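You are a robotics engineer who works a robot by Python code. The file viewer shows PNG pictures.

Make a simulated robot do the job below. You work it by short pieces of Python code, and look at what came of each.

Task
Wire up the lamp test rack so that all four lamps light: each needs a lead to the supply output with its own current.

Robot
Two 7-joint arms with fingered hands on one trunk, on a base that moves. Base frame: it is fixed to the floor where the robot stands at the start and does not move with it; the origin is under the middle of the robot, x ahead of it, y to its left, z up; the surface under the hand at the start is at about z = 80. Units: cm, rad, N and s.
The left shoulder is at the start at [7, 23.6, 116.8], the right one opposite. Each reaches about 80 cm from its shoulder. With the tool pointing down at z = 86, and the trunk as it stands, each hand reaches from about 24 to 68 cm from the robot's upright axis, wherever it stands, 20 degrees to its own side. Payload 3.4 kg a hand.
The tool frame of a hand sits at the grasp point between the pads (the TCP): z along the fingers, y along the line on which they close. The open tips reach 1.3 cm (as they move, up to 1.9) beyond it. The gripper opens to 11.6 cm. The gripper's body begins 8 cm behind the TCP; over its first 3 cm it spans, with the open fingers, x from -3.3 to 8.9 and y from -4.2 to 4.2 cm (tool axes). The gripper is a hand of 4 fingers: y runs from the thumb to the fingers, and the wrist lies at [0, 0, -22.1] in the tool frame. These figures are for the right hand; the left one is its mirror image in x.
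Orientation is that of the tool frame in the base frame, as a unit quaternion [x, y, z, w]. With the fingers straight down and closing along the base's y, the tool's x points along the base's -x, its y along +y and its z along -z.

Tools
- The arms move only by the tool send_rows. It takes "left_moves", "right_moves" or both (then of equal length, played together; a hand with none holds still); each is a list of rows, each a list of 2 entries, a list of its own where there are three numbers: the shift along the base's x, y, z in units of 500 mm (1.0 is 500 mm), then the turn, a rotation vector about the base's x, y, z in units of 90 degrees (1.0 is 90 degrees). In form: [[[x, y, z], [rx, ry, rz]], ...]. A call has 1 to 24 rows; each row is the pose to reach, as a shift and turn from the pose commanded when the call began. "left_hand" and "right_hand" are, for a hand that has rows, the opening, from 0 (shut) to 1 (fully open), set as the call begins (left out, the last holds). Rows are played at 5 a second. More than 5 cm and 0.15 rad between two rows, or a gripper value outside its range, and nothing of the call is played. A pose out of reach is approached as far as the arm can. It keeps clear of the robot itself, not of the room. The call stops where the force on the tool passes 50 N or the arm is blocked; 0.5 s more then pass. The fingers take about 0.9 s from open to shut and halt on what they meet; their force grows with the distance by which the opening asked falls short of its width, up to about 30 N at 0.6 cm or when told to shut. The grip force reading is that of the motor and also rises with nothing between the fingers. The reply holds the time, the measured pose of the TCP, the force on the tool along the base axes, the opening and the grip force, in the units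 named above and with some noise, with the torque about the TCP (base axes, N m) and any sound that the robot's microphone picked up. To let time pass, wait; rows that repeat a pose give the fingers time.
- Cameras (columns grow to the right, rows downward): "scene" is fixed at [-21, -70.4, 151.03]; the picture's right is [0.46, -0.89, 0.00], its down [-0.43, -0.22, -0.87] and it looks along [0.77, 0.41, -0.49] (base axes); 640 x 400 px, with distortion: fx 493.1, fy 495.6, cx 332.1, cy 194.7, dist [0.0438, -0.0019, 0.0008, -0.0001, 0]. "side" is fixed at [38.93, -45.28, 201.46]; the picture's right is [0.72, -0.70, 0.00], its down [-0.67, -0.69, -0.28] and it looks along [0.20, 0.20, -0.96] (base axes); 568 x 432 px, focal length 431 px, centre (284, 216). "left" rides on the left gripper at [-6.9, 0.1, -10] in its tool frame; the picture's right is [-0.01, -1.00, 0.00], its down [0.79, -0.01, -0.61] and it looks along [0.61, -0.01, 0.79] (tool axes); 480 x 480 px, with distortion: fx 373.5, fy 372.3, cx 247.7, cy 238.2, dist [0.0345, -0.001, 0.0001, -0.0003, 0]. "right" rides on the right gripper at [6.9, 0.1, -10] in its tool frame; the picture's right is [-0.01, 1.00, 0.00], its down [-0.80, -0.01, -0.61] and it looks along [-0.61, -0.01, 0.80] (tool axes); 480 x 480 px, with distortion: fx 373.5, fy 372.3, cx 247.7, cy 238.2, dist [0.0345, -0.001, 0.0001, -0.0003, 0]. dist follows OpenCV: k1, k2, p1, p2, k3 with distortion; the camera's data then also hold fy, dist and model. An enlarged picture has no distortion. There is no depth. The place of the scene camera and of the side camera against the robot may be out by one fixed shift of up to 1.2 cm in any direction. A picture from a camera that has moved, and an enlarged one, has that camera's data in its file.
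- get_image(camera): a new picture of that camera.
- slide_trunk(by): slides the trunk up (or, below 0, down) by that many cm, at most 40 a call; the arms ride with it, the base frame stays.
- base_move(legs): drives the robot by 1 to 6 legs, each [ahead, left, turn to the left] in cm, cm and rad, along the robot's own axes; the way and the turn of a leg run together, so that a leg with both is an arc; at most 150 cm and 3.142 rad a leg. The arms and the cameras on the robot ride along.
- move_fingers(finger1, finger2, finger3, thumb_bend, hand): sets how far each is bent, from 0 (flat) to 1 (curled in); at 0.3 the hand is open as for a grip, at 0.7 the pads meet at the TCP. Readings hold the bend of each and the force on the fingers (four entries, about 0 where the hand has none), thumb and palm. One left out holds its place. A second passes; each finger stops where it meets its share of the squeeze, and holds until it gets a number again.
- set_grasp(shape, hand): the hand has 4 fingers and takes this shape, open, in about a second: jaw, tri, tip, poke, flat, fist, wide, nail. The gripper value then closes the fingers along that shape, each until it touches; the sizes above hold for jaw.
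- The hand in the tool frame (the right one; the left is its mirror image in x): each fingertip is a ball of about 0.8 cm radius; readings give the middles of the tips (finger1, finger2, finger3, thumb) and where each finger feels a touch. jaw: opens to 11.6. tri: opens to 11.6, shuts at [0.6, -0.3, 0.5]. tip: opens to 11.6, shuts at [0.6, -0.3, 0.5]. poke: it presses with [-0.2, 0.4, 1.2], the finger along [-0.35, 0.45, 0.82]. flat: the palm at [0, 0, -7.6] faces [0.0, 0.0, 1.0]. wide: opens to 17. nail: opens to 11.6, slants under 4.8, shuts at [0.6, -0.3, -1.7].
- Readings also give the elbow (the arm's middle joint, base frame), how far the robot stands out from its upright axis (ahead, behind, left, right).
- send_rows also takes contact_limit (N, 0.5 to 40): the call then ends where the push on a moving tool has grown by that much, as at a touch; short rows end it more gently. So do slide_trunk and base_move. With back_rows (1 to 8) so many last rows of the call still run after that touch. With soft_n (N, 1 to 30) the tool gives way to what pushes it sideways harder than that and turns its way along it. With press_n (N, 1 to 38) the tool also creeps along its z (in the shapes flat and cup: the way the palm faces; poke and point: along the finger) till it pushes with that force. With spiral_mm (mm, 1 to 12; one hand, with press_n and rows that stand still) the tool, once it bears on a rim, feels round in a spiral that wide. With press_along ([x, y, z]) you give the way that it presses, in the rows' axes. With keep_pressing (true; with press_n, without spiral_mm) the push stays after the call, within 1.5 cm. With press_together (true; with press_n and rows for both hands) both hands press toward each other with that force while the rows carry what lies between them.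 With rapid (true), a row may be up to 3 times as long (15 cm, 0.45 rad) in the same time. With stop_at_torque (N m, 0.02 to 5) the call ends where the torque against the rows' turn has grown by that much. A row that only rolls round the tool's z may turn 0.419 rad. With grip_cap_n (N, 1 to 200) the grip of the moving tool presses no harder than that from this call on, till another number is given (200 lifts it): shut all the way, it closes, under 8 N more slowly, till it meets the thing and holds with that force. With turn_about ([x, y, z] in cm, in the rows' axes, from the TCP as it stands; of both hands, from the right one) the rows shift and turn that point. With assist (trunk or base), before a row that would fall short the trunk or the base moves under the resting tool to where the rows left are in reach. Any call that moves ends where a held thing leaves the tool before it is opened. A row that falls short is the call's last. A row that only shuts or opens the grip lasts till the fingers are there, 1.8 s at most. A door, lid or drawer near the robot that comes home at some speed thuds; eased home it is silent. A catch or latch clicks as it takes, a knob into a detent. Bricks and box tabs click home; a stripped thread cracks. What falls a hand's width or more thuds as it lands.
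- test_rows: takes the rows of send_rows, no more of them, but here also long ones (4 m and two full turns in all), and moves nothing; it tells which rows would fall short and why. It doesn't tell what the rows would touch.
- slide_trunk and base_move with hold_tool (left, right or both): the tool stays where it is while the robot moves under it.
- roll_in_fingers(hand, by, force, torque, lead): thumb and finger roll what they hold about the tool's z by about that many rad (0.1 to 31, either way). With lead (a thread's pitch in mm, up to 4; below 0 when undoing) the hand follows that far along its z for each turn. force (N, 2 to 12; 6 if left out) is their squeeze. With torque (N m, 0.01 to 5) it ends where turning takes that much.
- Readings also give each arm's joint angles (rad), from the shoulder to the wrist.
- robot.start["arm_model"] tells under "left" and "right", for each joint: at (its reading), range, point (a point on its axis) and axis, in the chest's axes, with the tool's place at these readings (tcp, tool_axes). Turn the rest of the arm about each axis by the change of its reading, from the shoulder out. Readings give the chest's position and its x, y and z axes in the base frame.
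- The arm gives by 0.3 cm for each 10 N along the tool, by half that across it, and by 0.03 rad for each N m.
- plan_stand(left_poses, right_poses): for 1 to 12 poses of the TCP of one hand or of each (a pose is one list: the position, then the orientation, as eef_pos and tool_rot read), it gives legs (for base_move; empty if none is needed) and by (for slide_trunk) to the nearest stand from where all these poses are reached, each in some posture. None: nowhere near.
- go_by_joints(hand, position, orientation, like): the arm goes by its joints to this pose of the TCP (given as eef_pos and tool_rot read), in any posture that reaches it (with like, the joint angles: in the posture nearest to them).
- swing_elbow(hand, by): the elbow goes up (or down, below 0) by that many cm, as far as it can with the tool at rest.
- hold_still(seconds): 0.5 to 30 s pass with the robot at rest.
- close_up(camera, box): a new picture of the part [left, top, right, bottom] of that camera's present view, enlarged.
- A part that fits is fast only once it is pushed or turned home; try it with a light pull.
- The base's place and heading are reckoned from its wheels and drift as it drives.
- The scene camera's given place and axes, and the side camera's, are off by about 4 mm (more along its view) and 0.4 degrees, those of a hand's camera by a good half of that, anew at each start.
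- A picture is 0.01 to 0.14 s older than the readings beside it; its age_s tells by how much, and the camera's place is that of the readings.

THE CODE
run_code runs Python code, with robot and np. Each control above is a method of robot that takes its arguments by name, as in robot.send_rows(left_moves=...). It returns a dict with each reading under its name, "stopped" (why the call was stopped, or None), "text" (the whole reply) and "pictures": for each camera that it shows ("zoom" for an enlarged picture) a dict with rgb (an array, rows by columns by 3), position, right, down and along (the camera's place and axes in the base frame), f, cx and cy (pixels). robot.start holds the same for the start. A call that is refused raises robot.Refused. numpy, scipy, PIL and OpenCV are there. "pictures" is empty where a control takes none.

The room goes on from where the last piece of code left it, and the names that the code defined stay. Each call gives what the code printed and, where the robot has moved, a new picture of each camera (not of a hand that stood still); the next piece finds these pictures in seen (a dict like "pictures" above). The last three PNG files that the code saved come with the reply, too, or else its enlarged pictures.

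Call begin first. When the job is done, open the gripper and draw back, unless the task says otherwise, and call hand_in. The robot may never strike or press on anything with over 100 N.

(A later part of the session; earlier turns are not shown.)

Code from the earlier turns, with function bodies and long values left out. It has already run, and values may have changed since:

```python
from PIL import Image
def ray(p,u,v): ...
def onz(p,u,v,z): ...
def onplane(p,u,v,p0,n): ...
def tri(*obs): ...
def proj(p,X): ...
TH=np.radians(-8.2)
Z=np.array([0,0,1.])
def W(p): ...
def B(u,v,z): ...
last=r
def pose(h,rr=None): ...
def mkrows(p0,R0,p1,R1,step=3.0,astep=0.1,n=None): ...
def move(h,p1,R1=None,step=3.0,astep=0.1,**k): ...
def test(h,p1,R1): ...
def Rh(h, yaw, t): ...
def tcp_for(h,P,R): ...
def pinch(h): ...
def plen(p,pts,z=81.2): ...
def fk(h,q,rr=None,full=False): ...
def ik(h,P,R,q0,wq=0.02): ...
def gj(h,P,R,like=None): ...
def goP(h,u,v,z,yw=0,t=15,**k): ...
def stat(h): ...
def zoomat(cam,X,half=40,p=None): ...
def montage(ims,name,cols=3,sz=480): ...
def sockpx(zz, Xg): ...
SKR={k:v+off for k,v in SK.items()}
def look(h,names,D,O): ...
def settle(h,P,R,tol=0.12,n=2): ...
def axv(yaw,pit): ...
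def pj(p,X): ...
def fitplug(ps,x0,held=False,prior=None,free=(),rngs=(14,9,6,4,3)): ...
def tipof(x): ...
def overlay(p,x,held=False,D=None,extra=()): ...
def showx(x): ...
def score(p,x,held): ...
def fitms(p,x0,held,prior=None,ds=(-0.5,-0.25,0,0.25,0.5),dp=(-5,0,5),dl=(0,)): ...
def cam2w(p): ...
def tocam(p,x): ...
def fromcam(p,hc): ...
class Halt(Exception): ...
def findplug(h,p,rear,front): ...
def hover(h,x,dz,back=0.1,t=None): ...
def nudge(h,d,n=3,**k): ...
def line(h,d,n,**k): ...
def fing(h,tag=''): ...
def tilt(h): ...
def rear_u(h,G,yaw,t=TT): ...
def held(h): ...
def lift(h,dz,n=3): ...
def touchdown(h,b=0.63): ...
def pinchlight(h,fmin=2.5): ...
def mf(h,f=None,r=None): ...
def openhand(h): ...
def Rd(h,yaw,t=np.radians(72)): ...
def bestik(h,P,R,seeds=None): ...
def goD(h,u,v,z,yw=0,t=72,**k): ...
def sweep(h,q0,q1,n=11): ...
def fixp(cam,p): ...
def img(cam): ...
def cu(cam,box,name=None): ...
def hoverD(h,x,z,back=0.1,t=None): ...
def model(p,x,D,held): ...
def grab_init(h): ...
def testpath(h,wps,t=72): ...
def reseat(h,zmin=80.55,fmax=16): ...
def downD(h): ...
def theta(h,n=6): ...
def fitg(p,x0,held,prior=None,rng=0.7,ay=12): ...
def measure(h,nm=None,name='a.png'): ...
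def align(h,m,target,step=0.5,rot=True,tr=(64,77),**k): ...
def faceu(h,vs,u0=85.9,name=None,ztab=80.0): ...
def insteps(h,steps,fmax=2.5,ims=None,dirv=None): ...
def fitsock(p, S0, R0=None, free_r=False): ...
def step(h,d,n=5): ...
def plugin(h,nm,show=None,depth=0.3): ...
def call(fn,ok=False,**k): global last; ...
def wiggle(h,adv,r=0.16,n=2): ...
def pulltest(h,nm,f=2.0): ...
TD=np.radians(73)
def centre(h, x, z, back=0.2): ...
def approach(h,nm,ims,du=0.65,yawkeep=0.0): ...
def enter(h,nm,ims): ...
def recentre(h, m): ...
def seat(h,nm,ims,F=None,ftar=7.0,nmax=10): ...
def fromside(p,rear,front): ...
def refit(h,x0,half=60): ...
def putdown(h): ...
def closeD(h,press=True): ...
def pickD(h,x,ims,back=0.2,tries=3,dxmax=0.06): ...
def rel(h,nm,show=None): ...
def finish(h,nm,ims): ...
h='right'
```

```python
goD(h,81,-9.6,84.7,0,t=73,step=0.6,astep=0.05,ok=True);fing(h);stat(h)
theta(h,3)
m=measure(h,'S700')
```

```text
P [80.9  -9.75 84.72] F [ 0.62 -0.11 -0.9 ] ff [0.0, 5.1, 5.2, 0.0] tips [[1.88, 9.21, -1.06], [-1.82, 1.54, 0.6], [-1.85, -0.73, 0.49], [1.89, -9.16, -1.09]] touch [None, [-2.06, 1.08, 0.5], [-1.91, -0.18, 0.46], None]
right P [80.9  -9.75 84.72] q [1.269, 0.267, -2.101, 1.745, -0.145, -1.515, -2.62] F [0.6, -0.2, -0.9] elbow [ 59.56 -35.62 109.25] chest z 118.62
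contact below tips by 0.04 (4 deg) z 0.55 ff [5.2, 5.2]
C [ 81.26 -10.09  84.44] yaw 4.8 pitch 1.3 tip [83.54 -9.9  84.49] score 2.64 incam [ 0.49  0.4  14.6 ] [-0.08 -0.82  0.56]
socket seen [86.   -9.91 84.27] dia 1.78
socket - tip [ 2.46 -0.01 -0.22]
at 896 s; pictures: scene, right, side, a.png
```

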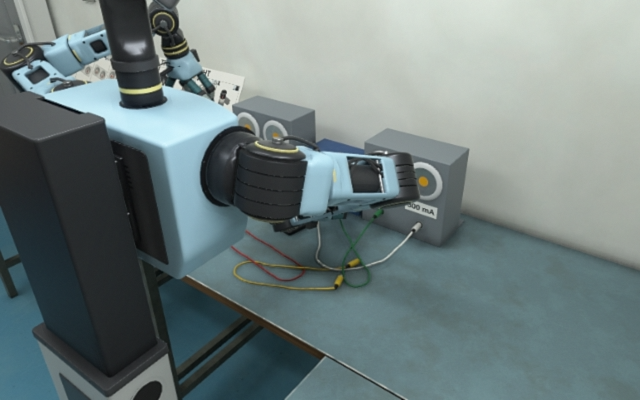

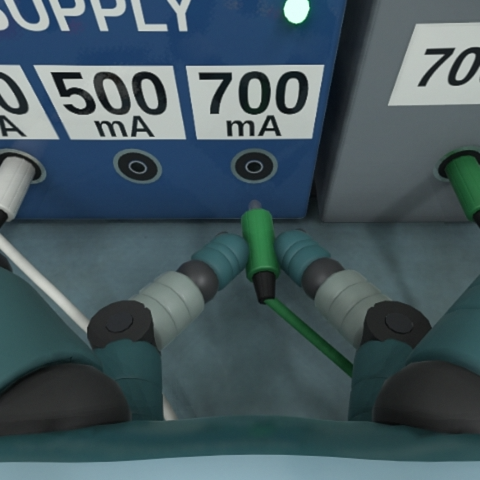

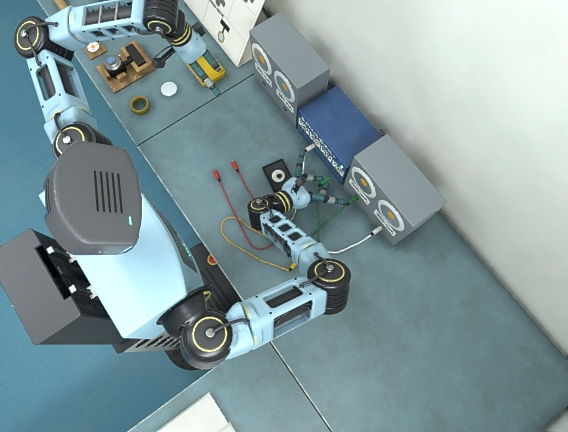

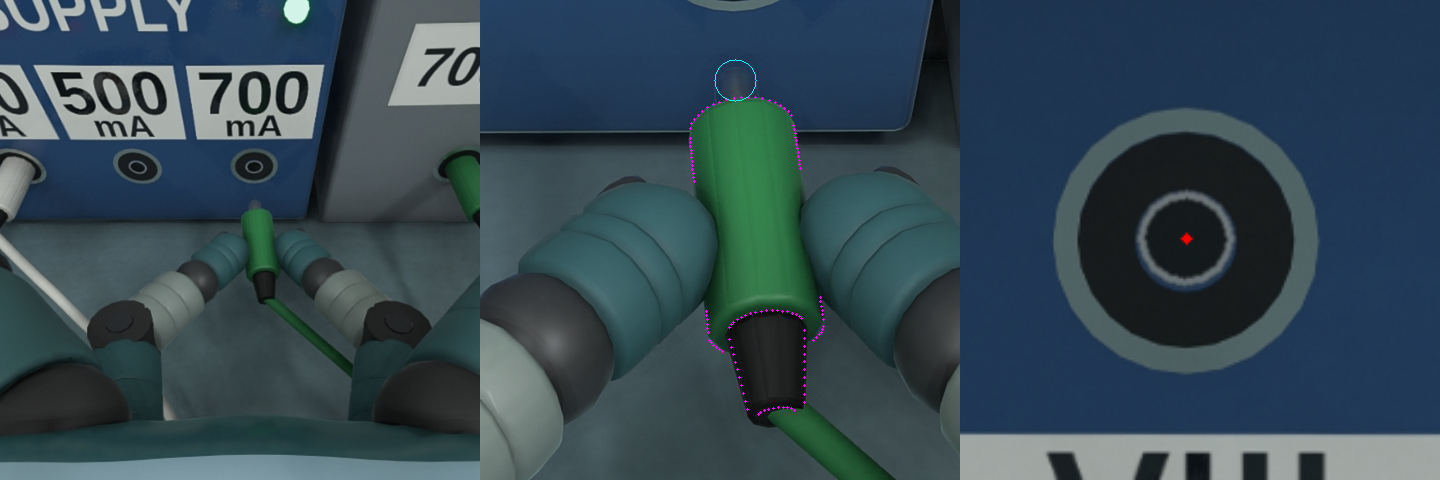

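```python
SKR['S700']=B(86,-9.91,84.28);nm='S700'
ims=[]
m=approach(h,nm,ims);stat(h)
m,F=enter(h,nm,ims)
montage(ims,'a.png',cols=2)
```

```text
rel [ 2.43 -0.01 -0.21] S [85.97 -9.91 84.29] e 0.21 yaw 4.8 pitch 1.5 score 2.8 incam [ 0.49  0.4  14.59]
rel [ 1.39  0.04 -0.18] S [85.92 -9.93 84.26] e 0.22 yaw -0.1 pitch 1.4 score 2.6 incam [ 0.49  0.4  14.57]
  step [ 0.74  0.04 -0.  ] F [-0.11  0.09 -0.13] ff [5.1, 5.2] dx 0.00 []
rel [ 0.58 -0.02 -0.18] S [85.99 -9.93 84.25] e 0.22 yaw -0.0 pitch 1.2 score 2.5 incam [ 0.49  0.4  14.55]
rel [ 0.58 -0.02 -0.18] S [85.99 -9.93 84.25] e 0.22 yaw -0.0 pitch 1.2 score 2.5 incam [ 0.49  0.4  14.55]
P [82.85 -9.39 84.56] tilt 72.7
right P [82.85 -9.39 84.56] q [1.244, 0.206, -2.054, 1.628, -0.091, -1.529, -2.628] F [0.0, -0.3, 0.0] elbow [ 59.81 -34.04 109.  ] chest z 118.62
  step [0.15 0.   0.  ] F [-0.03 -0.1  -0.1 ] ff [5.1, 5.2] dx 0.04 []
rel [ 0.42 -0.05 -0.24] S [85.98 -9.97 84.38] e 0.24 yaw 0.1 pitch 1.3 score 2.6 incam [ 0.49  0.39 14.55]
  step [ 0.15 -0.03 -0.04] F [-0.14  0.14  0.06] ff [5.0, 5.3] dx 0.04 []
rel [ 0.3   0.04 -0.11] S [86.04 -9.95 84.32] e 0.22 yaw 0.0 pitch 1.4 score 2.6 incam [ 0.49  0.4  14.56]
  step [0.15 0.   0.  ] F [-0.91  0.18 -0.06] ff [5.2, 5.3] dx 0.08 []
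rel [ 0.19 -0.01 -0.18] S [ 86.01 -10.03  84.22] e 0.22 yaw 0.7 pitch 1.9 score 2.7 incam [ 0.49  0.41 14.54]
  step [0.15 0.   0.  ] F [-1.76  0.04 -0.04] ff [5.3, 5.3] dx 0.07 []
rel [ 0.13 -0.01 -0.18] S [85.93 -9.97 84.24] e 0.24 yaw 0.7 pitch 3.3 score 2.7 incam [ 0.5   0.42 14.53]
at 902 s; pictures: scene, right, side, a.png
```

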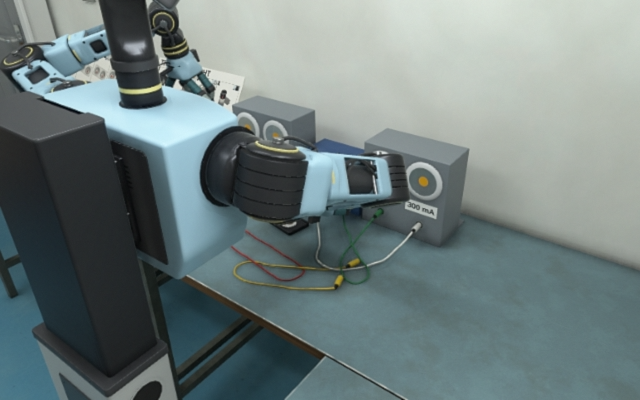

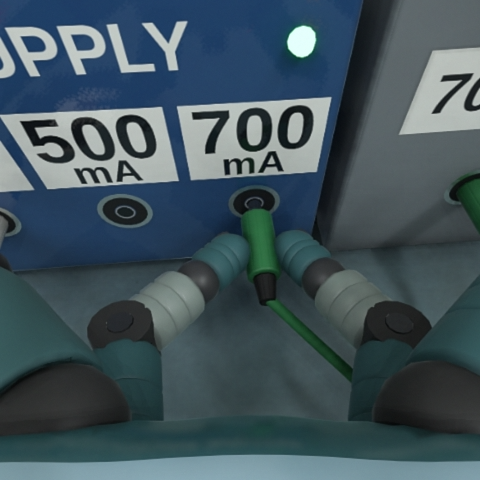

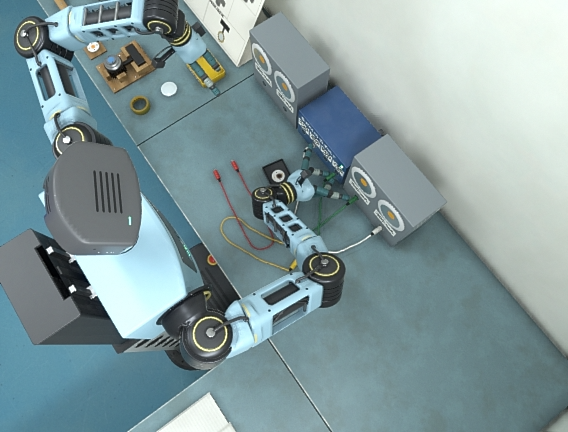

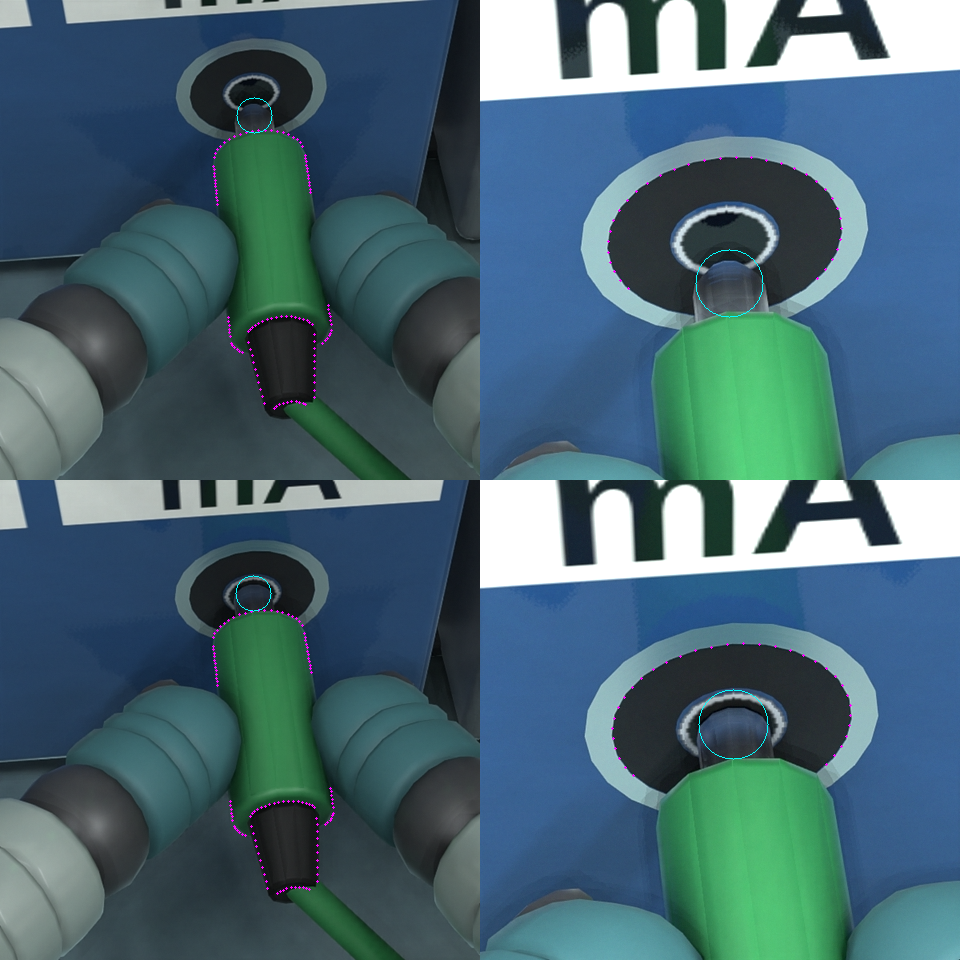

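```python
ims=[]
F=step(h,[0.06,0,0])
mf(h,0.75);fing(h)
m=rel(h,nm)
F=step(h,recentre(h,m))
m,sn=seat(h,nm,ims,F,ftar=7.3)
montage(ims,'a.png',cols=2)
```

```text
step [0.06 0.   0.  ] F [-2.72 -0.21 -0.34] ff [5.6, 5.4] dx 0.04 []
 P [83.46 -9.47 84.83] F [-2.54 -0.66  0.29] ff [0.0, 8.3, 7.1, 0.0] tips [[1.88, 9.21, -1.06], [-1.87, 1.34, 0.57], [-1.92, -0.86, 0.39], [1.89, -9.16, -1.09]] touch [None, [-1.97, 0.88, 0.57], [-1.9, -0.46, 0.44], None]
rel [ 0.07 -0.03 -0.21] S [ 86.04 -10.08  84.31] e 0.22 yaw -3.6 pitch 0.7 score 2.7 incam [ 0.32  0.48 14.44]
  step [ 0.   -0.19 -0.06] F [-0.83 -0.57 -0.01] ff [7.4, 7.3] dx 0.07 []
  wiggle 0.22 F [-2.79 -0.57  0.34] ff [8.3, 7.5] dx 0.09
rel [-0.08 -0.01 -0.19] S [85.98 -9.94 84.42] e 0.20 yaw 0.6 pitch 4.3 score 2.6 incam [ 0.36  0.51 14.45]
  step [ 0.  -0.   0.1] F [-2.9  -1.23 -0.66] ff [8.4, 7.3] dx 0.03 []
  wiggle 0.22 F [-3.8  -1.15 -0.27] ff [8.3, 7.5] dx 0.04
rel [-0.19 -0.02 -0.19] S [86.03 -9.95 84.18] e 0.22 yaw 1.1 pitch 2.8 score 2.7 incam [ 0.39  0.55 14.44]
  wiggle 0.17 F [-4.3  -0.83 -0.03] ff [8.3, 7.8] dx 0.02
rel [-0.28 -0.02 -0.3 ] S [85.92 -9.88 84.25] e 0.23 yaw 1.8 pitch 3.7 score 2.4 incam [ 0.41  0.58 14.41]
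  step [0.   0.05 0.07] F [-5.16 -1.36 -0.34] ff [8.5, 7.3] dx 0.06 []
  wiggle 0.11 F [-5.18 -1.11 -0.39] ff [7.9, 7.6] dx 0.09
rel [-0.34 -0.02 -0.24] S [85.99 -9.94 84.43] e 0.18 yaw 0.0 pitch 2.0 score 2.5 incam [ 0.43  0.65 14.45]
  wiggle 0.11 F [-6.24 -0.21 -0.01] ff [8.3, 8.0] dx 0.10
rel [-0.38 -0.01 -0.23] S [86.08 -9.93 84.38] e 0.21 yaw 1.3 pitch 2.9 score 2.5 incam [ 0.45  0.69 14.44]
  wiggle 0.05 F [-4.78 -0.32 -0.28] ff [7.8, 7.7] dx 0.11
rel [-0.49 -0.01 -0.18] S [86.03 -9.94 84.18] e 0.23 yaw 0.7 pitch 3.2 score 2.7 incam [ 0.45  0.71 14.49]
  wiggle 0.13 F [-5.12 -0.27 -0.03] ff [7.6, 7.5] dx 0.15
rel [-0.62 -0.   -0.12] S [86.02 -9.99 84.27] e 0.21 yaw 1.0 pitch 3.4 score 2.8 incam [ 0.46  0.76 14.56]
SOUND ['heard: snap']
  wiggle 0.11 F [-2.07  0.4   0.25] ff [6.7, 6.9] dx 0.14
rel [-0.7  -0.01 -0.14] S [86.2  -9.98 84.24] e 0.19 yaw 1.7 pitch 4.4 score 2.7 incam [ 0.45  0.77 14.57]
rel [-0.7  -0.01 -0.13] S [86.2  -9.98 84.23] e 0.22 yaw 1.8 pitch 4.4 score 2.7 incam [ 0.45  0.77 14.58]
snapped True
at 941 s; pictures: scene, right, side, a.png
```

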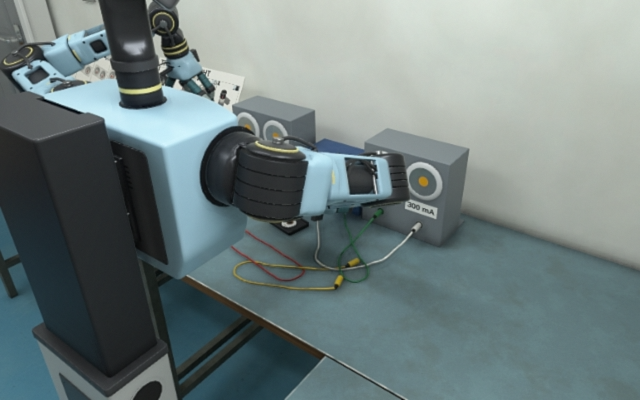

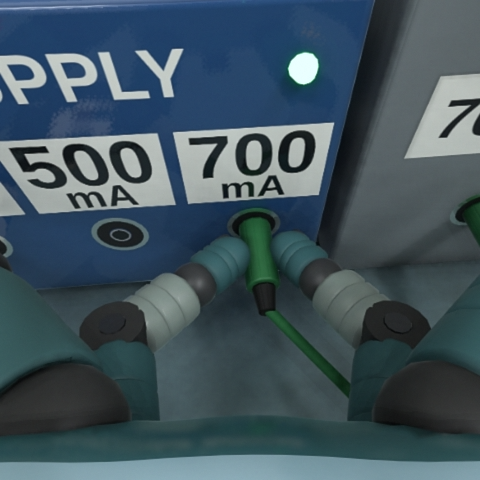

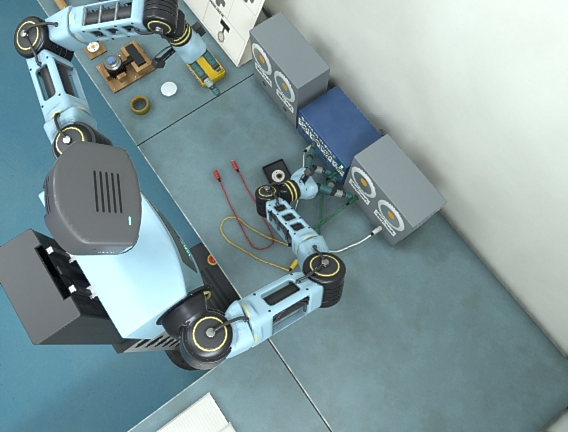

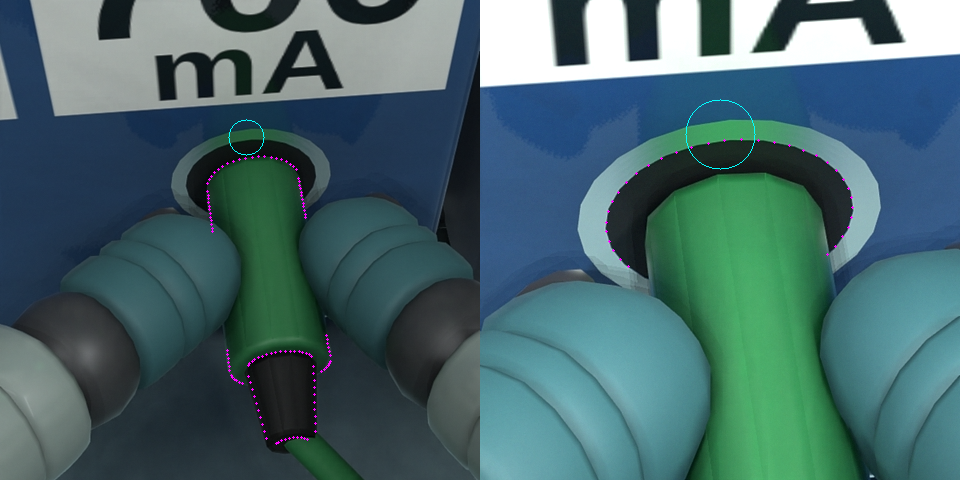

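```python
ims=[]
r=finish(h,nm,ims);stat(h)
montage(ims,'a.png',cols=2)
cu('side',[320,130,460,250],'b.png')
```

```text
wiggle 0.10 F [-5.78  0.49  0.31] ff [7.4, 7.9] dx 0.08
rel [-0.54 -0.09 -0.83] S [ 86.07 -10.04  84.23] e 0.20 yaw 3.6 pitch 10.0 score 2.5 incam [ 0.42  0.68 14.07]
  step [-0.15  0.    0.  ] F [-3.66 -0.84  0.84] ff [7.9, 7.0] dx 0.14 []
  step [-0.15  0.    0.  ] F [-0.6  -0.38 -0.55] ff [6.5, 6.3] dx 0.10 []
  step [-0.08  0.    0.  ] F [ 1.18  0.47 -0.1 ] ff [6.3, 6.5] dx 0.10 []
  step [-0.08  0.    0.  ] F [ 1.93 -0.24  0.69] ff [6.3, 6.2] dx 0.06 []
rel [-0.55 -0.08 -0.88] S [ 85.97 -10.14  84.29] e 0.21 yaw 1.7 pitch 12.6 score 2.5 incam [ 0.37  0.57 14.19]
  step [0.12 0.   0.  ] F [ 0.68 -0.52 -0.45] ff [6.6, 6.0] dx 0.10 []
  step [0.12 0.   0.  ] F [-2.43 -0.51 -0.75] ff [7.1, 6.5] dx 0.09 []
  step [-0.06  0.    0.  ] F [-1.45 -0.86  0.47] ff [7.5, 6.5] dx 0.08 []
plug C [84.13 -9.84 84.45] yaw 0.1 pitch 1.4 score 2.9 S [85.96 -9.85 84.17] rel [-0.46 -0.02 -0.33] gap 0.01
right P [80.96 -9.49 86.84] q [1.274, 0.234, -2.051, 1.745, -0.079, -1.607, -2.644] F [-0.2, -0.5, 1.2] elbow [ 59.89 -34.81 109.85] chest z 119.06
at 954 s; pictures: scene, right, side, a.png, b.png
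```

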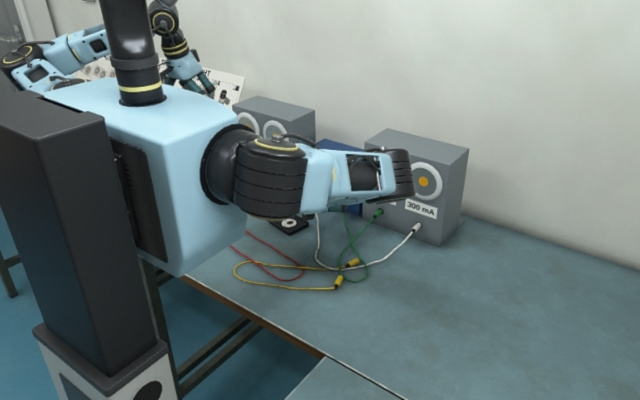

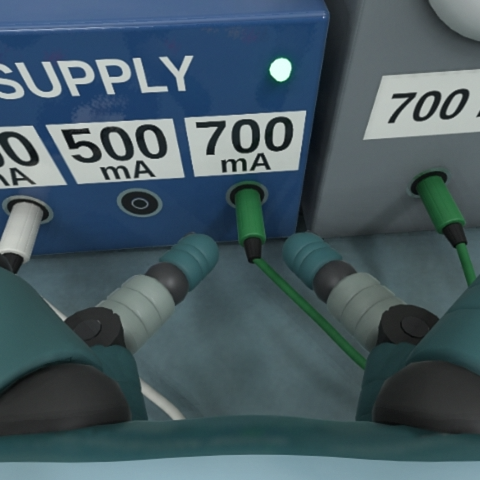

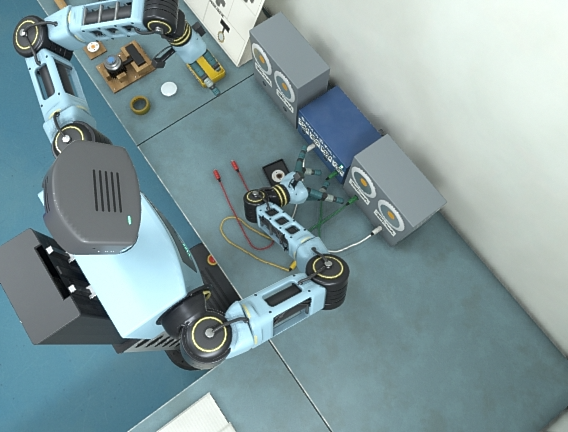

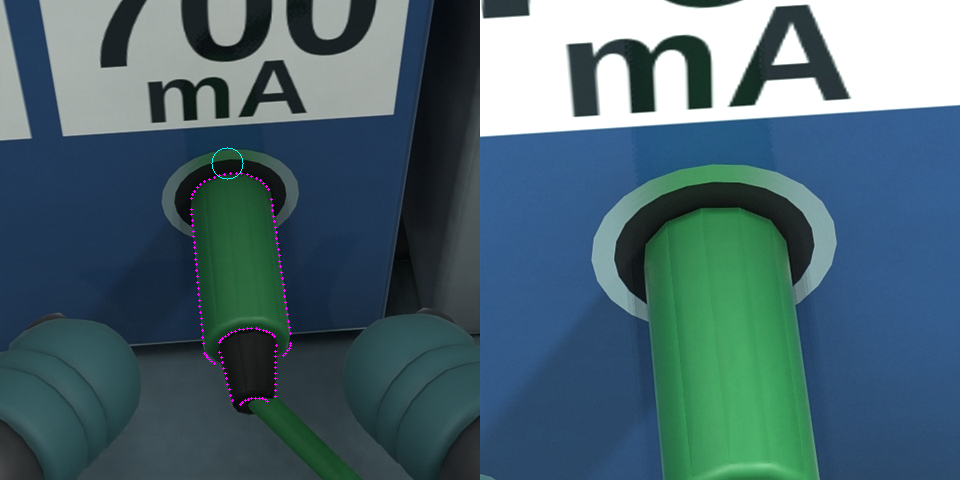

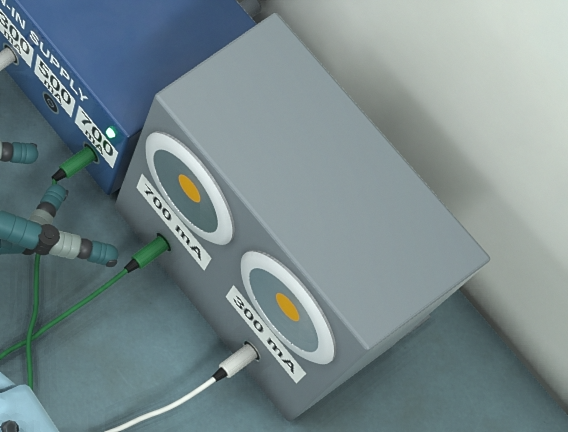

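```python
goD(h,78,-10,95,0,t=73,step=1.5,astep=0.08,ok=True);stat(h)
print([ (j['range']) for j in robot.start['arm_model']['right']['joints']] if 'joints' in robot.start['arm_model']['right'] else robot.start['arm_model']['right'])
print({k:v for k,v in last.items() if k not in('text','pictures') and ('base' in k or 'stand' in k or 'chest' in k or 'out' in k)})
goD(h,76,-25,99,10,t=73,step=2,astep=0.08,ok=True);stat(h)
cu('side',[195,140,355,300],'b.png')
cu('scene',[220,200,400,310],'a.png')
```

```text
right P [ 77.76 -10.05  95.  ] q [1.436, 0.375, -1.988, 2.093, -0.003, -1.679, -2.754] F [0.3, 0.1, 0.4] elbow [ 59.89 -38.55 114.2 ] chest z 119.06
{'at': [0.21694, 2.36475, 0.21834, 1.89543, -0.67736, 1.68738, 1.95215], 'range': [[-1.15192, 2.96706], [-0.40143, 2.56563], [-2.56563, 2.56563], [0.03491, 2.51327], [-2.86234, 2.86234], [-2.00713, 2.00713], [-3.00197, 3.00197]], 'point': [[6.74, -16.76, 0.05], [6.74, -23.45, 0.06], [5.46, -29.19, 5.78], [5.13, -42.15, 20.15], [14.5, -40.32, 23.53], [33.51, -32.68, 25.99], [33.53, -32.69, 20.49]], 'axis': [[0.0, -1.0, 0.0014], [-0.9761, -0.0003, -0.2174], [-0.1551, -0.7, 0.6971], [-0.3602, 0.6971, 0.6199], [0.9213, 0.3701, 0.1192], [-0.3724, 0.9281, -0.003], [0.0037, -0.0017, -1.0]], 'slides': [False, False, False, False, False, False, False], 'tcp': [33.6, -32.72, 3.85], 'tool_axes': [[-1.0, -0.0003, -0.0037], [-0.0003, 1.0, -0.0017], [0.0037, -0.0017, -1.0]]}
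{"right joints allow a turn about the tool's z of": [6.109, -1.047], 'stands out': [51.7, 26.3, 57.2, 37.6], 'chest position': [26.4, -10.92, 119.06], 'chest axes': [[0.9893, -0.1458, -0.0021], [0.1458, 0.9893, -0.0011], [0.0022, 0.0008, 1.0]]}
right P [ 76.19 -25.09  98.84] q [1.726, 1.206, -2.239, 2.494, -0.23, -1.093, -2.896] F [-0.2, 0.1, 0.4] elbow [ 46.17 -55.62 119.09] chest z 118.95
at 958 s; pictures: scene, right, side, b.png, a.png
```

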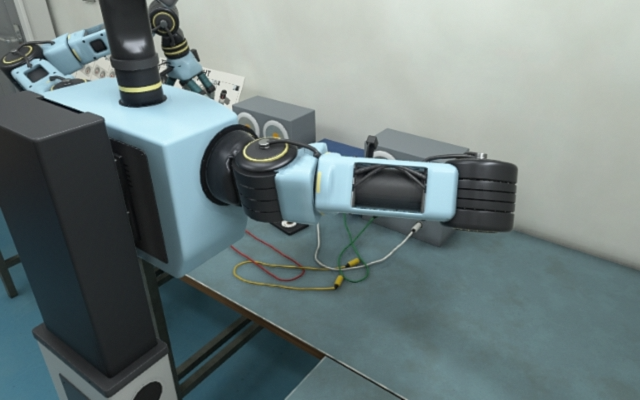

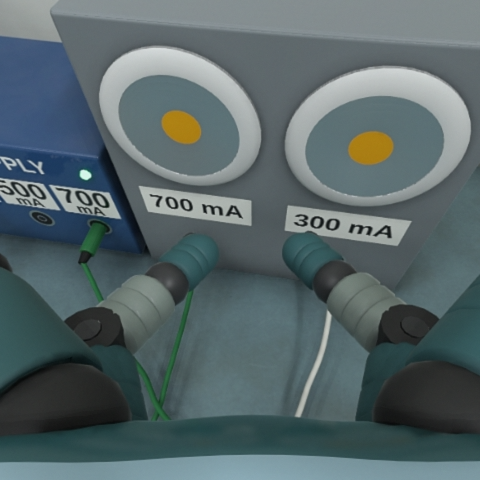

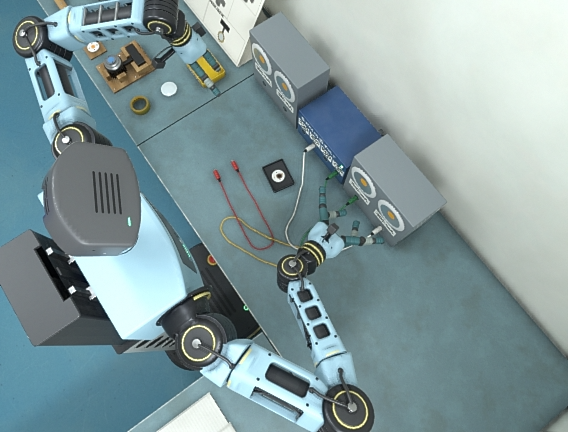

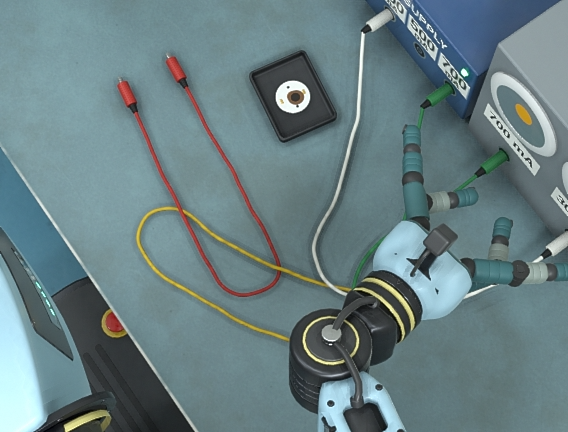

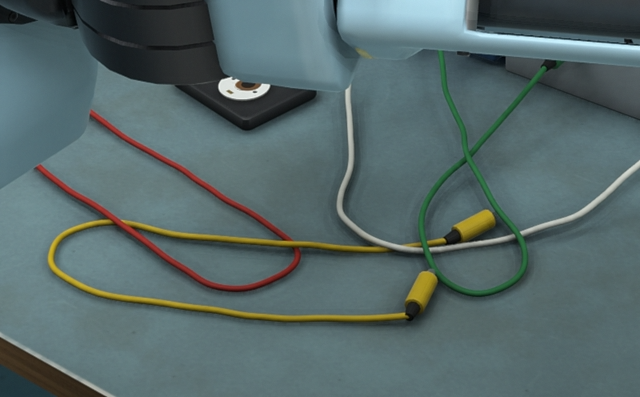

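```python
goD(h,74,-17,96,35,t=73,step=2,astep=0.08,ok=True);stat(h)
rr=call('base_move',legs=[[-2.5,9.0,0]],ok=True)
print({k:v for k,v in rr.items() if 'base' in k});print('chest',W(last['chest position']));stat(h);stat('left')
q0=np.array(last['right_joint angles'])
for (u,v,z,yw) in [(63.8,10.8,81,85),(57.7,11.5,81,85),(68,25,86,60),(83.5,6.2,84.6,0),(83.5,15.3,84.6,0),(80,15.3,88,0),(83.5,26.2,84.6,0),(83.5,-4.4,84.6,0)]:
    R=Rd(h,TH+np.radians(yw),TD);q,e=ik(h,tcp_for(h,B(u,v,z),R),R,np.array([1.2,0.3,-2.05,1.6,-0.2-yw/45,-1.5+yw/70,-2.6+yw/70]))
    print((u,v,yw),np.round(q,2),round(e,2),'elbow',np.round(W(fk(h,q,full=True)[2][3])))
```

```text
right P [ 74.03 -16.95  96.11] q [1.642, 1.148, -2.251, 2.4, -0.511, -0.698, -2.824] F [0.4, -0.6, -0.4] elbow [ 47.74 -54.83 118.3 ] chest z 118.95
{}
chest [ 25.12   1.7  118.86]
right P [71.49 -8.17 96.14] q [1.644, 1.148, -2.25, 2.398, -0.51, -0.696, -2.824] F [-0.9, 0.6, 0.1] elbow [ 44.97 -45.96 118.22] chest z 118.86
left P [ 68.43  35.02 109.01] q [1.733, 1.473, -1.34, 2.168, -1.506, 1.686, 2.271] F [0.1, 0.6, 0.3] elbow [ 37.7   52.14 120.27] chest z 118.86
(63.8, 10.8, 85) [ 1.24  0.48 -2.14  1.63 -2.25 -0.38 -1.36] 0.0 elbow [ 55. -32. 109.]
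(57.7, 11.5, 85) [ 1.06  0.59 -2.01  1.82 -2.1  -0.22 -1.71] 0.0 elbow [ 52. -35. 106.]
(68, 25, 60) [ 1.36 -0.04 -2.17  1.54 -0.51 -0.66 -2.57] 0.0 elbow [ 58. -18. 112.]
(83.5, 6.2, 0) [ 1.27 -0.01 -2.09  1.34  0.   -1.35 -2.63] 0.0 elbow [ 57. -19. 109.]
(83.5, 15.3, 0) [ 1.07 -0.31 -1.9   0.89 -0.11 -1.25 -2.8 ] 0.0 elbow [ 53. -11. 106.]
(80, 15.3, 0) [ 1.21 -0.26 -1.97  1.18  0.04 -1.44 -2.76] 0.0 elbow [ 56. -12. 109.]
(83.5, 26.2, 0) [ 0.93 -0.35 -1.65  0.88 -0.34 -1.14 -2.95] 7.21 elbow [ 51. -10. 104.]
(83.5, -4.4, 0) [ 1.32  0.34 -2.12  1.64 -0.14 -1.32 -2.59] 0.0 elbow [ 57. -29. 111.]
at 962 s; pictures: scene, right, left, side
```

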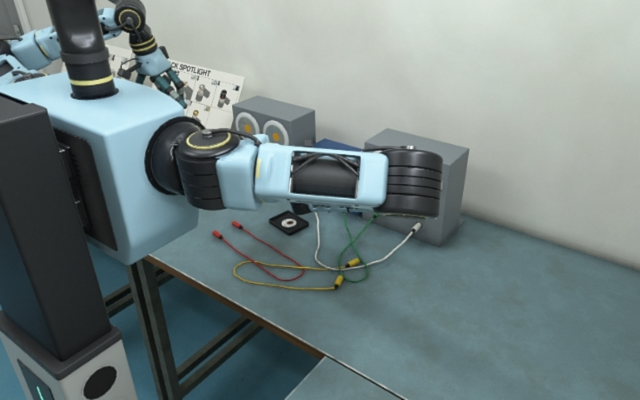

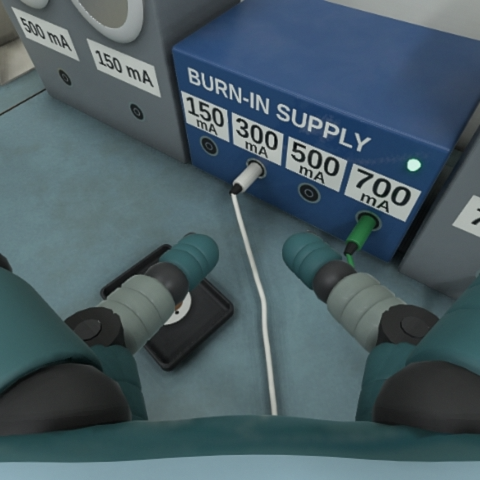

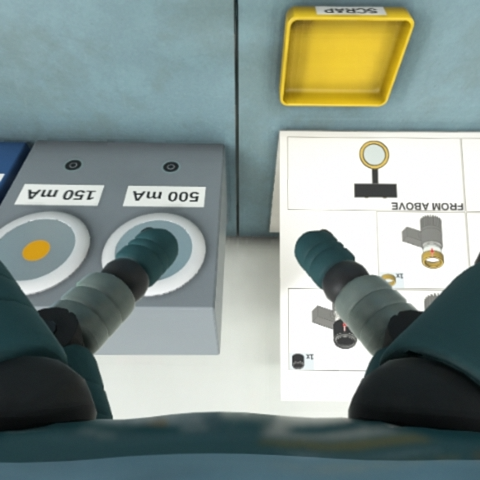

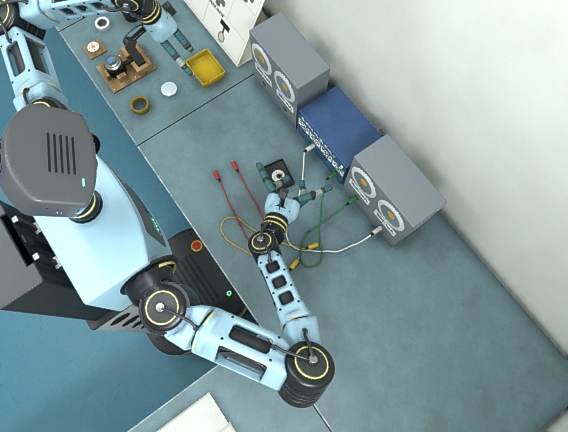

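```python
ps=cu('side',[195,140,275,200],'b.png')
goD(h,63.6,5,92,80,t=73,step=2,astep=0.08,ok=True);stat(h)
goD(h,63.6,7.5,86,85,t=73,step=1.5,astep=0.08,ok=True);stat(h)
p=img(h);Image.fromarray(p['rgb']).save('a.png')
```

```text
right P [63.79  5.2  91.95] q [0.845, 0.93, -1.417, 2.089, -1.168, 0.255, -2.62] F [-0.2, 0.0, 0.8] elbow [ 46.14 -42.31 106.57] chest z 119.06
right P [63.35  7.52 86.1 ] q [0.606, 0.749, -1.25, 1.862, -1.112, 0.435, -2.885] F [0.2, 0.2, 1.1] elbow [ 45.17 -38.59 101.45] chest z 119.03
at 966 s; pictures: scene, right, side, b.png, a.png
```

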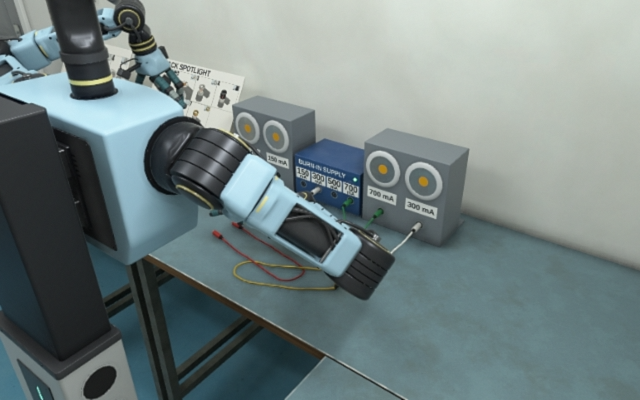

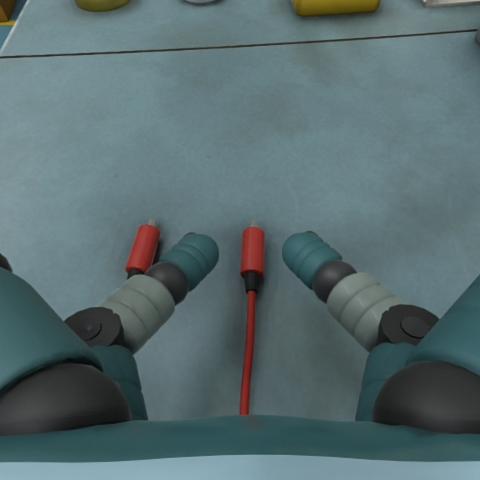

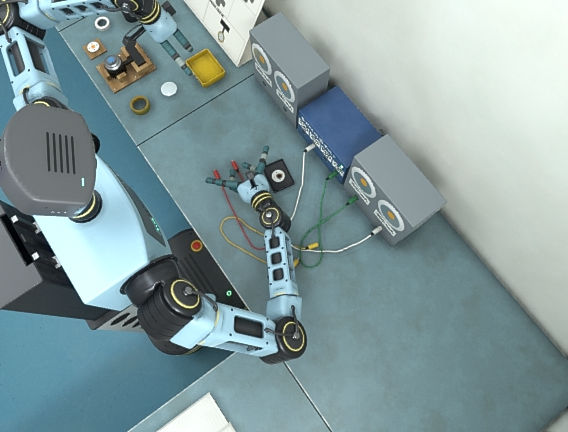

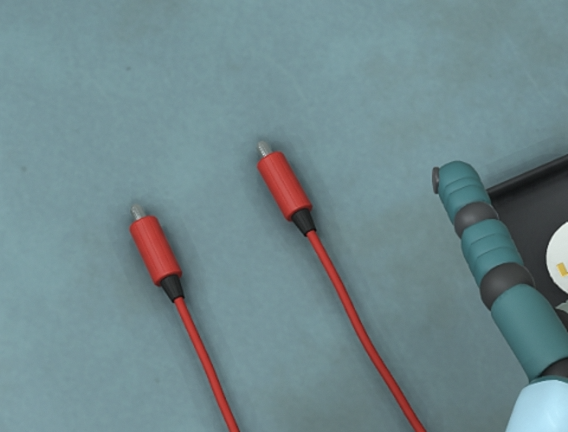

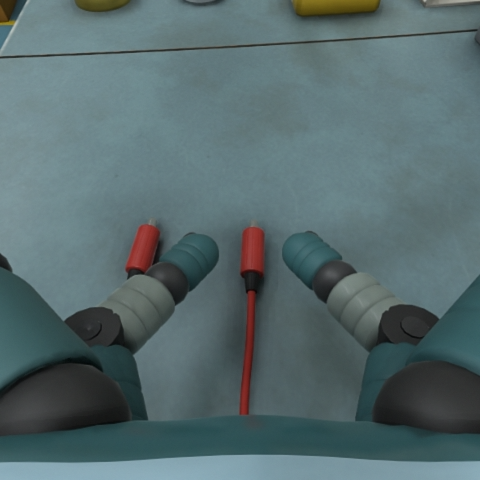

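```python
call('swing_elbow',hand=h,by=9,ok=True);stat(h)
p=img(h)
x=findplug(h,p,(252,268),(254,233));x,g=refit(h,x)
xa=findplug(h,p,(138,267),(150,230));xa,ga=refit(h,xa)
montage([overlay(g,x),overlay(ga,xa)],'a.png',cols=2)
```

```text
NEW {'right hand out of reach, approached as far as the arm can': 'row 1'}
right P [63.33  7.53 86.1 ] q [0.71, 0.768, -1.377, 1.862, -0.963, 0.37, -2.983] F [0.6, -0.1, -0.5] elbow [ 46.44 -38.83 102.98] chest z 119.08
on table C [63.78 10.83 80.62] yaw 82.9 pitch 0.5 score 2.8
on table C [57.74 11.58 80.63] yaw 78.8 pitch 1.2 score 2.69
at 967 s; pictures: scene, side, a.png
```

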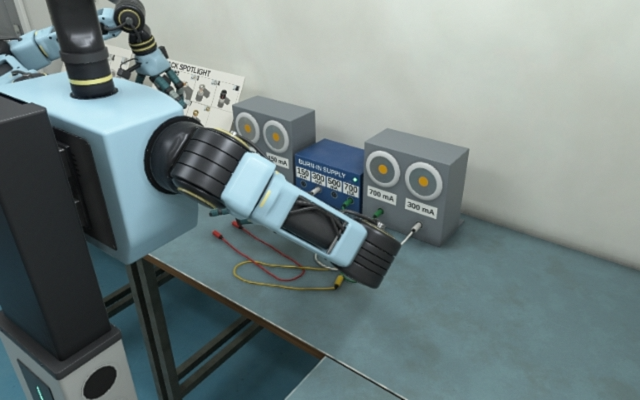

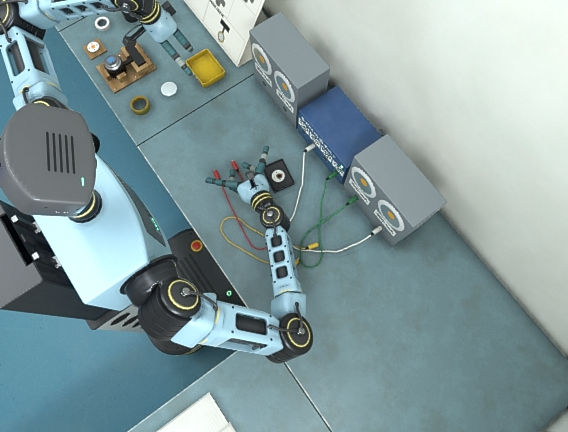

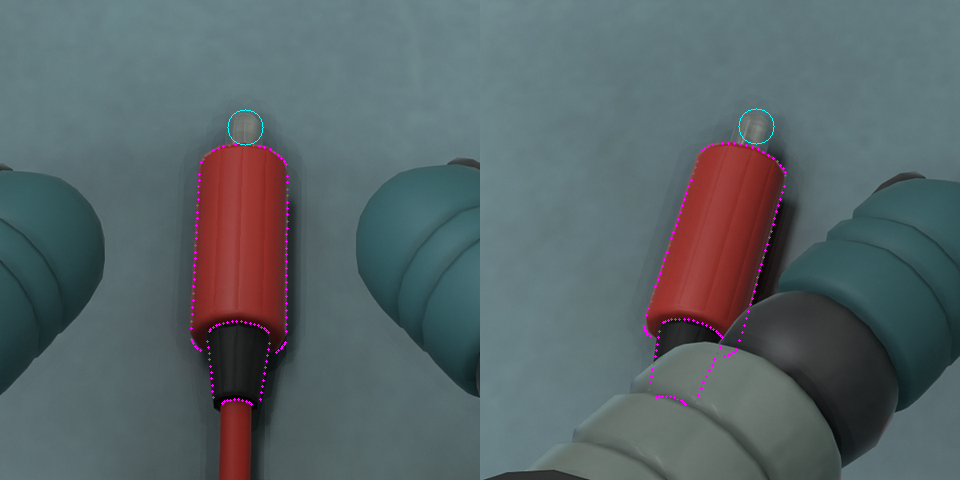

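```python
xb=x.copy()
line(h,Z*7,4,ok=True);stat(h)
R=Rd(h,xb[3],TD);P=tcp_for(h,B(63.6,9,93),R)
q1,e=ik(h,P,R,np.array([1.4,0.55,-2.14,1.8,-2.1,-0.38,-1.4]));print(q1,e)
sweep(h,last['right_joint angles'],q1,7)
```

```text
right P [63.42  7.58 93.1 ] q [0.848, 0.836, -1.363, 2.032, -1.182, 0.37, -2.597] F [0.2, -0.4, -0.6] elbow [ 47.79 -40.35 106.02] chest z 119.07
[ 1.5   0.72 -2.09  2.03 -2.13 -0.18 -1.36] 0.0008361651960702925
0.0 tcp [63.  8. 95.] wrist [ 62. -13. 102.] elbow [ 48. -40. 106.]
0.2 tcp [64.  9. 94.] wrist [ 61. -12. 102.] elbow [ 49. -39. 107.]
0.3 tcp [65.  9. 94.] wrist [ 61. -11. 102.] elbow [ 50. -39. 109.]
0.5 tcp [65.  9. 94.] wrist [ 61. -11. 102.] elbow [ 51. -39. 110.]
0.7 tcp [65. 10. 95.] wrist [ 61. -11. 102.] elbow [ 52. -38. 112.]
0.8 tcp [65. 10. 95.] wrist [ 61. -11. 102.] elbow [ 53. -38. 114.]
1.0 tcp [64.  9. 95.] wrist [ 61. -12. 101.] elbow [ 54. -38. 116.]
at 968 s; pictures: scene, right, side
```

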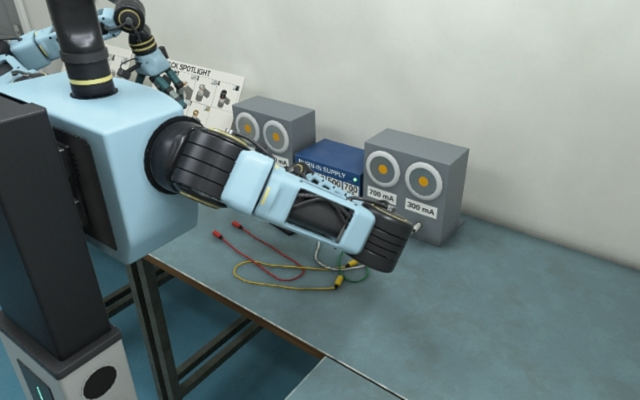

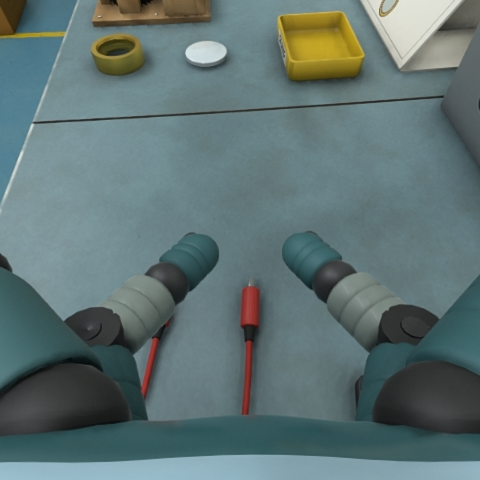

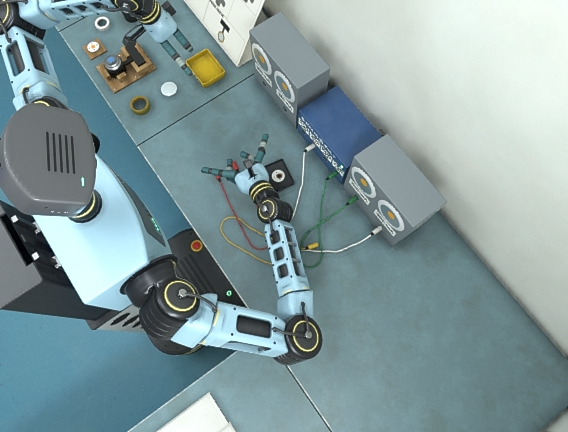

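```python
q1,e=ik(h,P,R,np.array([1.6,0.6,-2.3,1.9,-2.2,-0.38,-1.3]));print(q1,e)
gj(h,P,R,q1);stat(h)
testpath(h,[(63.8,10.8,80.8,83),(64,14,86,83),(68,24,87,55),(74,18,87,20),(80,8,86,0),(84,6.2,84.6,0)],t=73)
testpath(h,[(63.8,10.8,80.8,83),(64,14,86,83),(68,24,87,55),(74,20,87,20),(80,15.3,86,0),(84,15.3,84.6,0)],t=73)
```

```text
[ 1.5   0.72 -2.09  2.03 -2.13 -0.18 -1.36] 0.0008155015636524891
right P [63.59  8.92 93.02] q [1.515, 0.723, -2.086, 2.051, -2.077, -0.168, -1.396] F [-0.2, 0.0, 0.1] elbow [ 53.54 -38.14 115.71] chest z 118.56
every row is in reach
right fingertips at the last pose, as now bent (base frame): [[82.4, -14.8, 88.7], [83.8, -7.8, 84.6], [84.3, -3.8, 84.6], [84.9, 3.4, 88.7]]
every row is in reach
right fingertips at the last pose, as now bent (base frame): [[83.7, -5.8, 88.7], [85.1, 1.2, 84.6], [85.6, 5.2, 84.6], [86.2, 12.4, 88.7]]
at 970 s; pictures: scene, right, side
```

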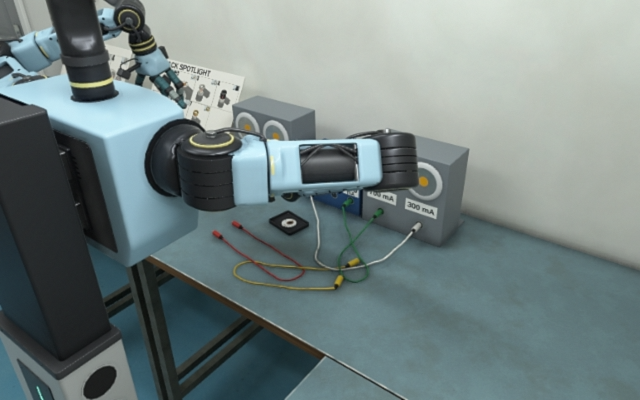

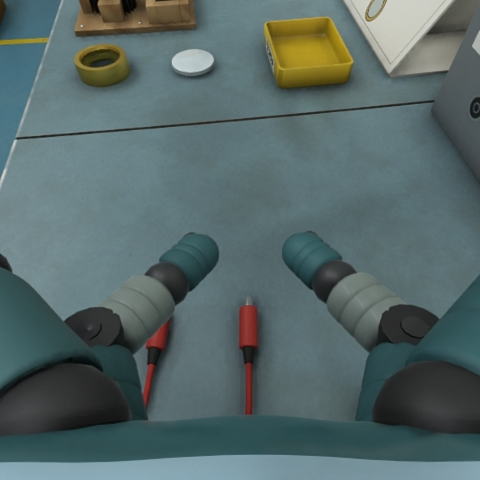

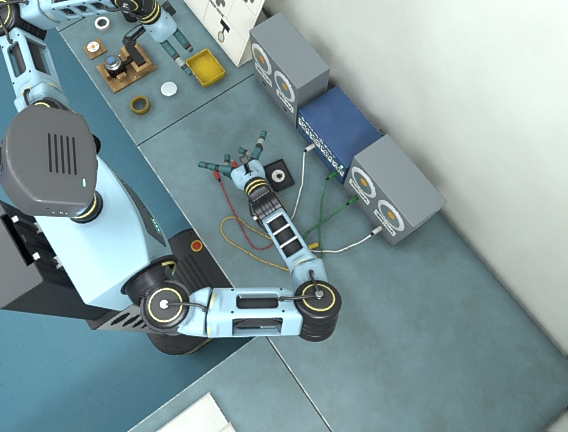

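```python
ims=[]
hoverD(h,xb,85,back=0.3);stat(h)
dx=pickD(h,xb,ims,back=0.3)
montage(ims,'a.png',cols=2)
```

```text
right P [63.71 10.57 84.93] q [1.311, 0.581, -2.094, 1.82, -2.121, -0.262, -1.471] F [0.1, 0.4, -0.3] elbow [ 54.82 -34.92 110.65] chest z 118.56
on table C [63.85 10.88 80.61] yaw 82.9 pitch 1.0 score 2.51
on table C [63.77 10.85 80.52] yaw 82.9 pitch 0.5 score 2.55
STOPPED send_rows stopped in row 7 (right hand): the force on the tool changed by as muc
down P [64.07 10.56 80.65] F [ 0.   -0.16  1.13] ff [0.1, 0.1, 1.7, 0.0] tips [[1.88, 9.21, -1.06], [-1.89, 1.81, 0.41], [-1.87, -1.73, 0.5], [1.89, -9.16, -1.09]] touch [None, None, [-2.44, -1.85, 1.09], None]
closed P [64.11 10.56 80.68] F [ 0.12 -0.42  2.68] ff [0.0, 6.7, 9.5, 0.0] tips [[1.88, 9.21, -1.06], [-1.83, 0.97, 0.53], [-1.96, -1.47, 0.77], [1.89, -9.16, -1.09]] touch [None, [-1.92, 0.42, 0.56], [-1.97, -1.01, 0.82], None]
contact below tips by -0.02 (-2 deg) z 0.60 ff [5.9, 6.0]
init C [63.55 11.09 81.28] yaw 77.8 pitch 5.1 1.37 (array([-0.49,  0.45, 14.8 ]), array([ 0.09, -0.86,  0.51])) C-tips [ 0.13  0.5  -0.21]
right P [63.93 10.52 81.54] q [1.244, 0.525, -2.122, 1.702, -2.155, -0.34, -1.475] F [-0.8, -0.7, 0.6] elbow [ 54.97 -33.49 109.11] chest z 118.56
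at 987 s; pictures: scene, right, side, a.png
```

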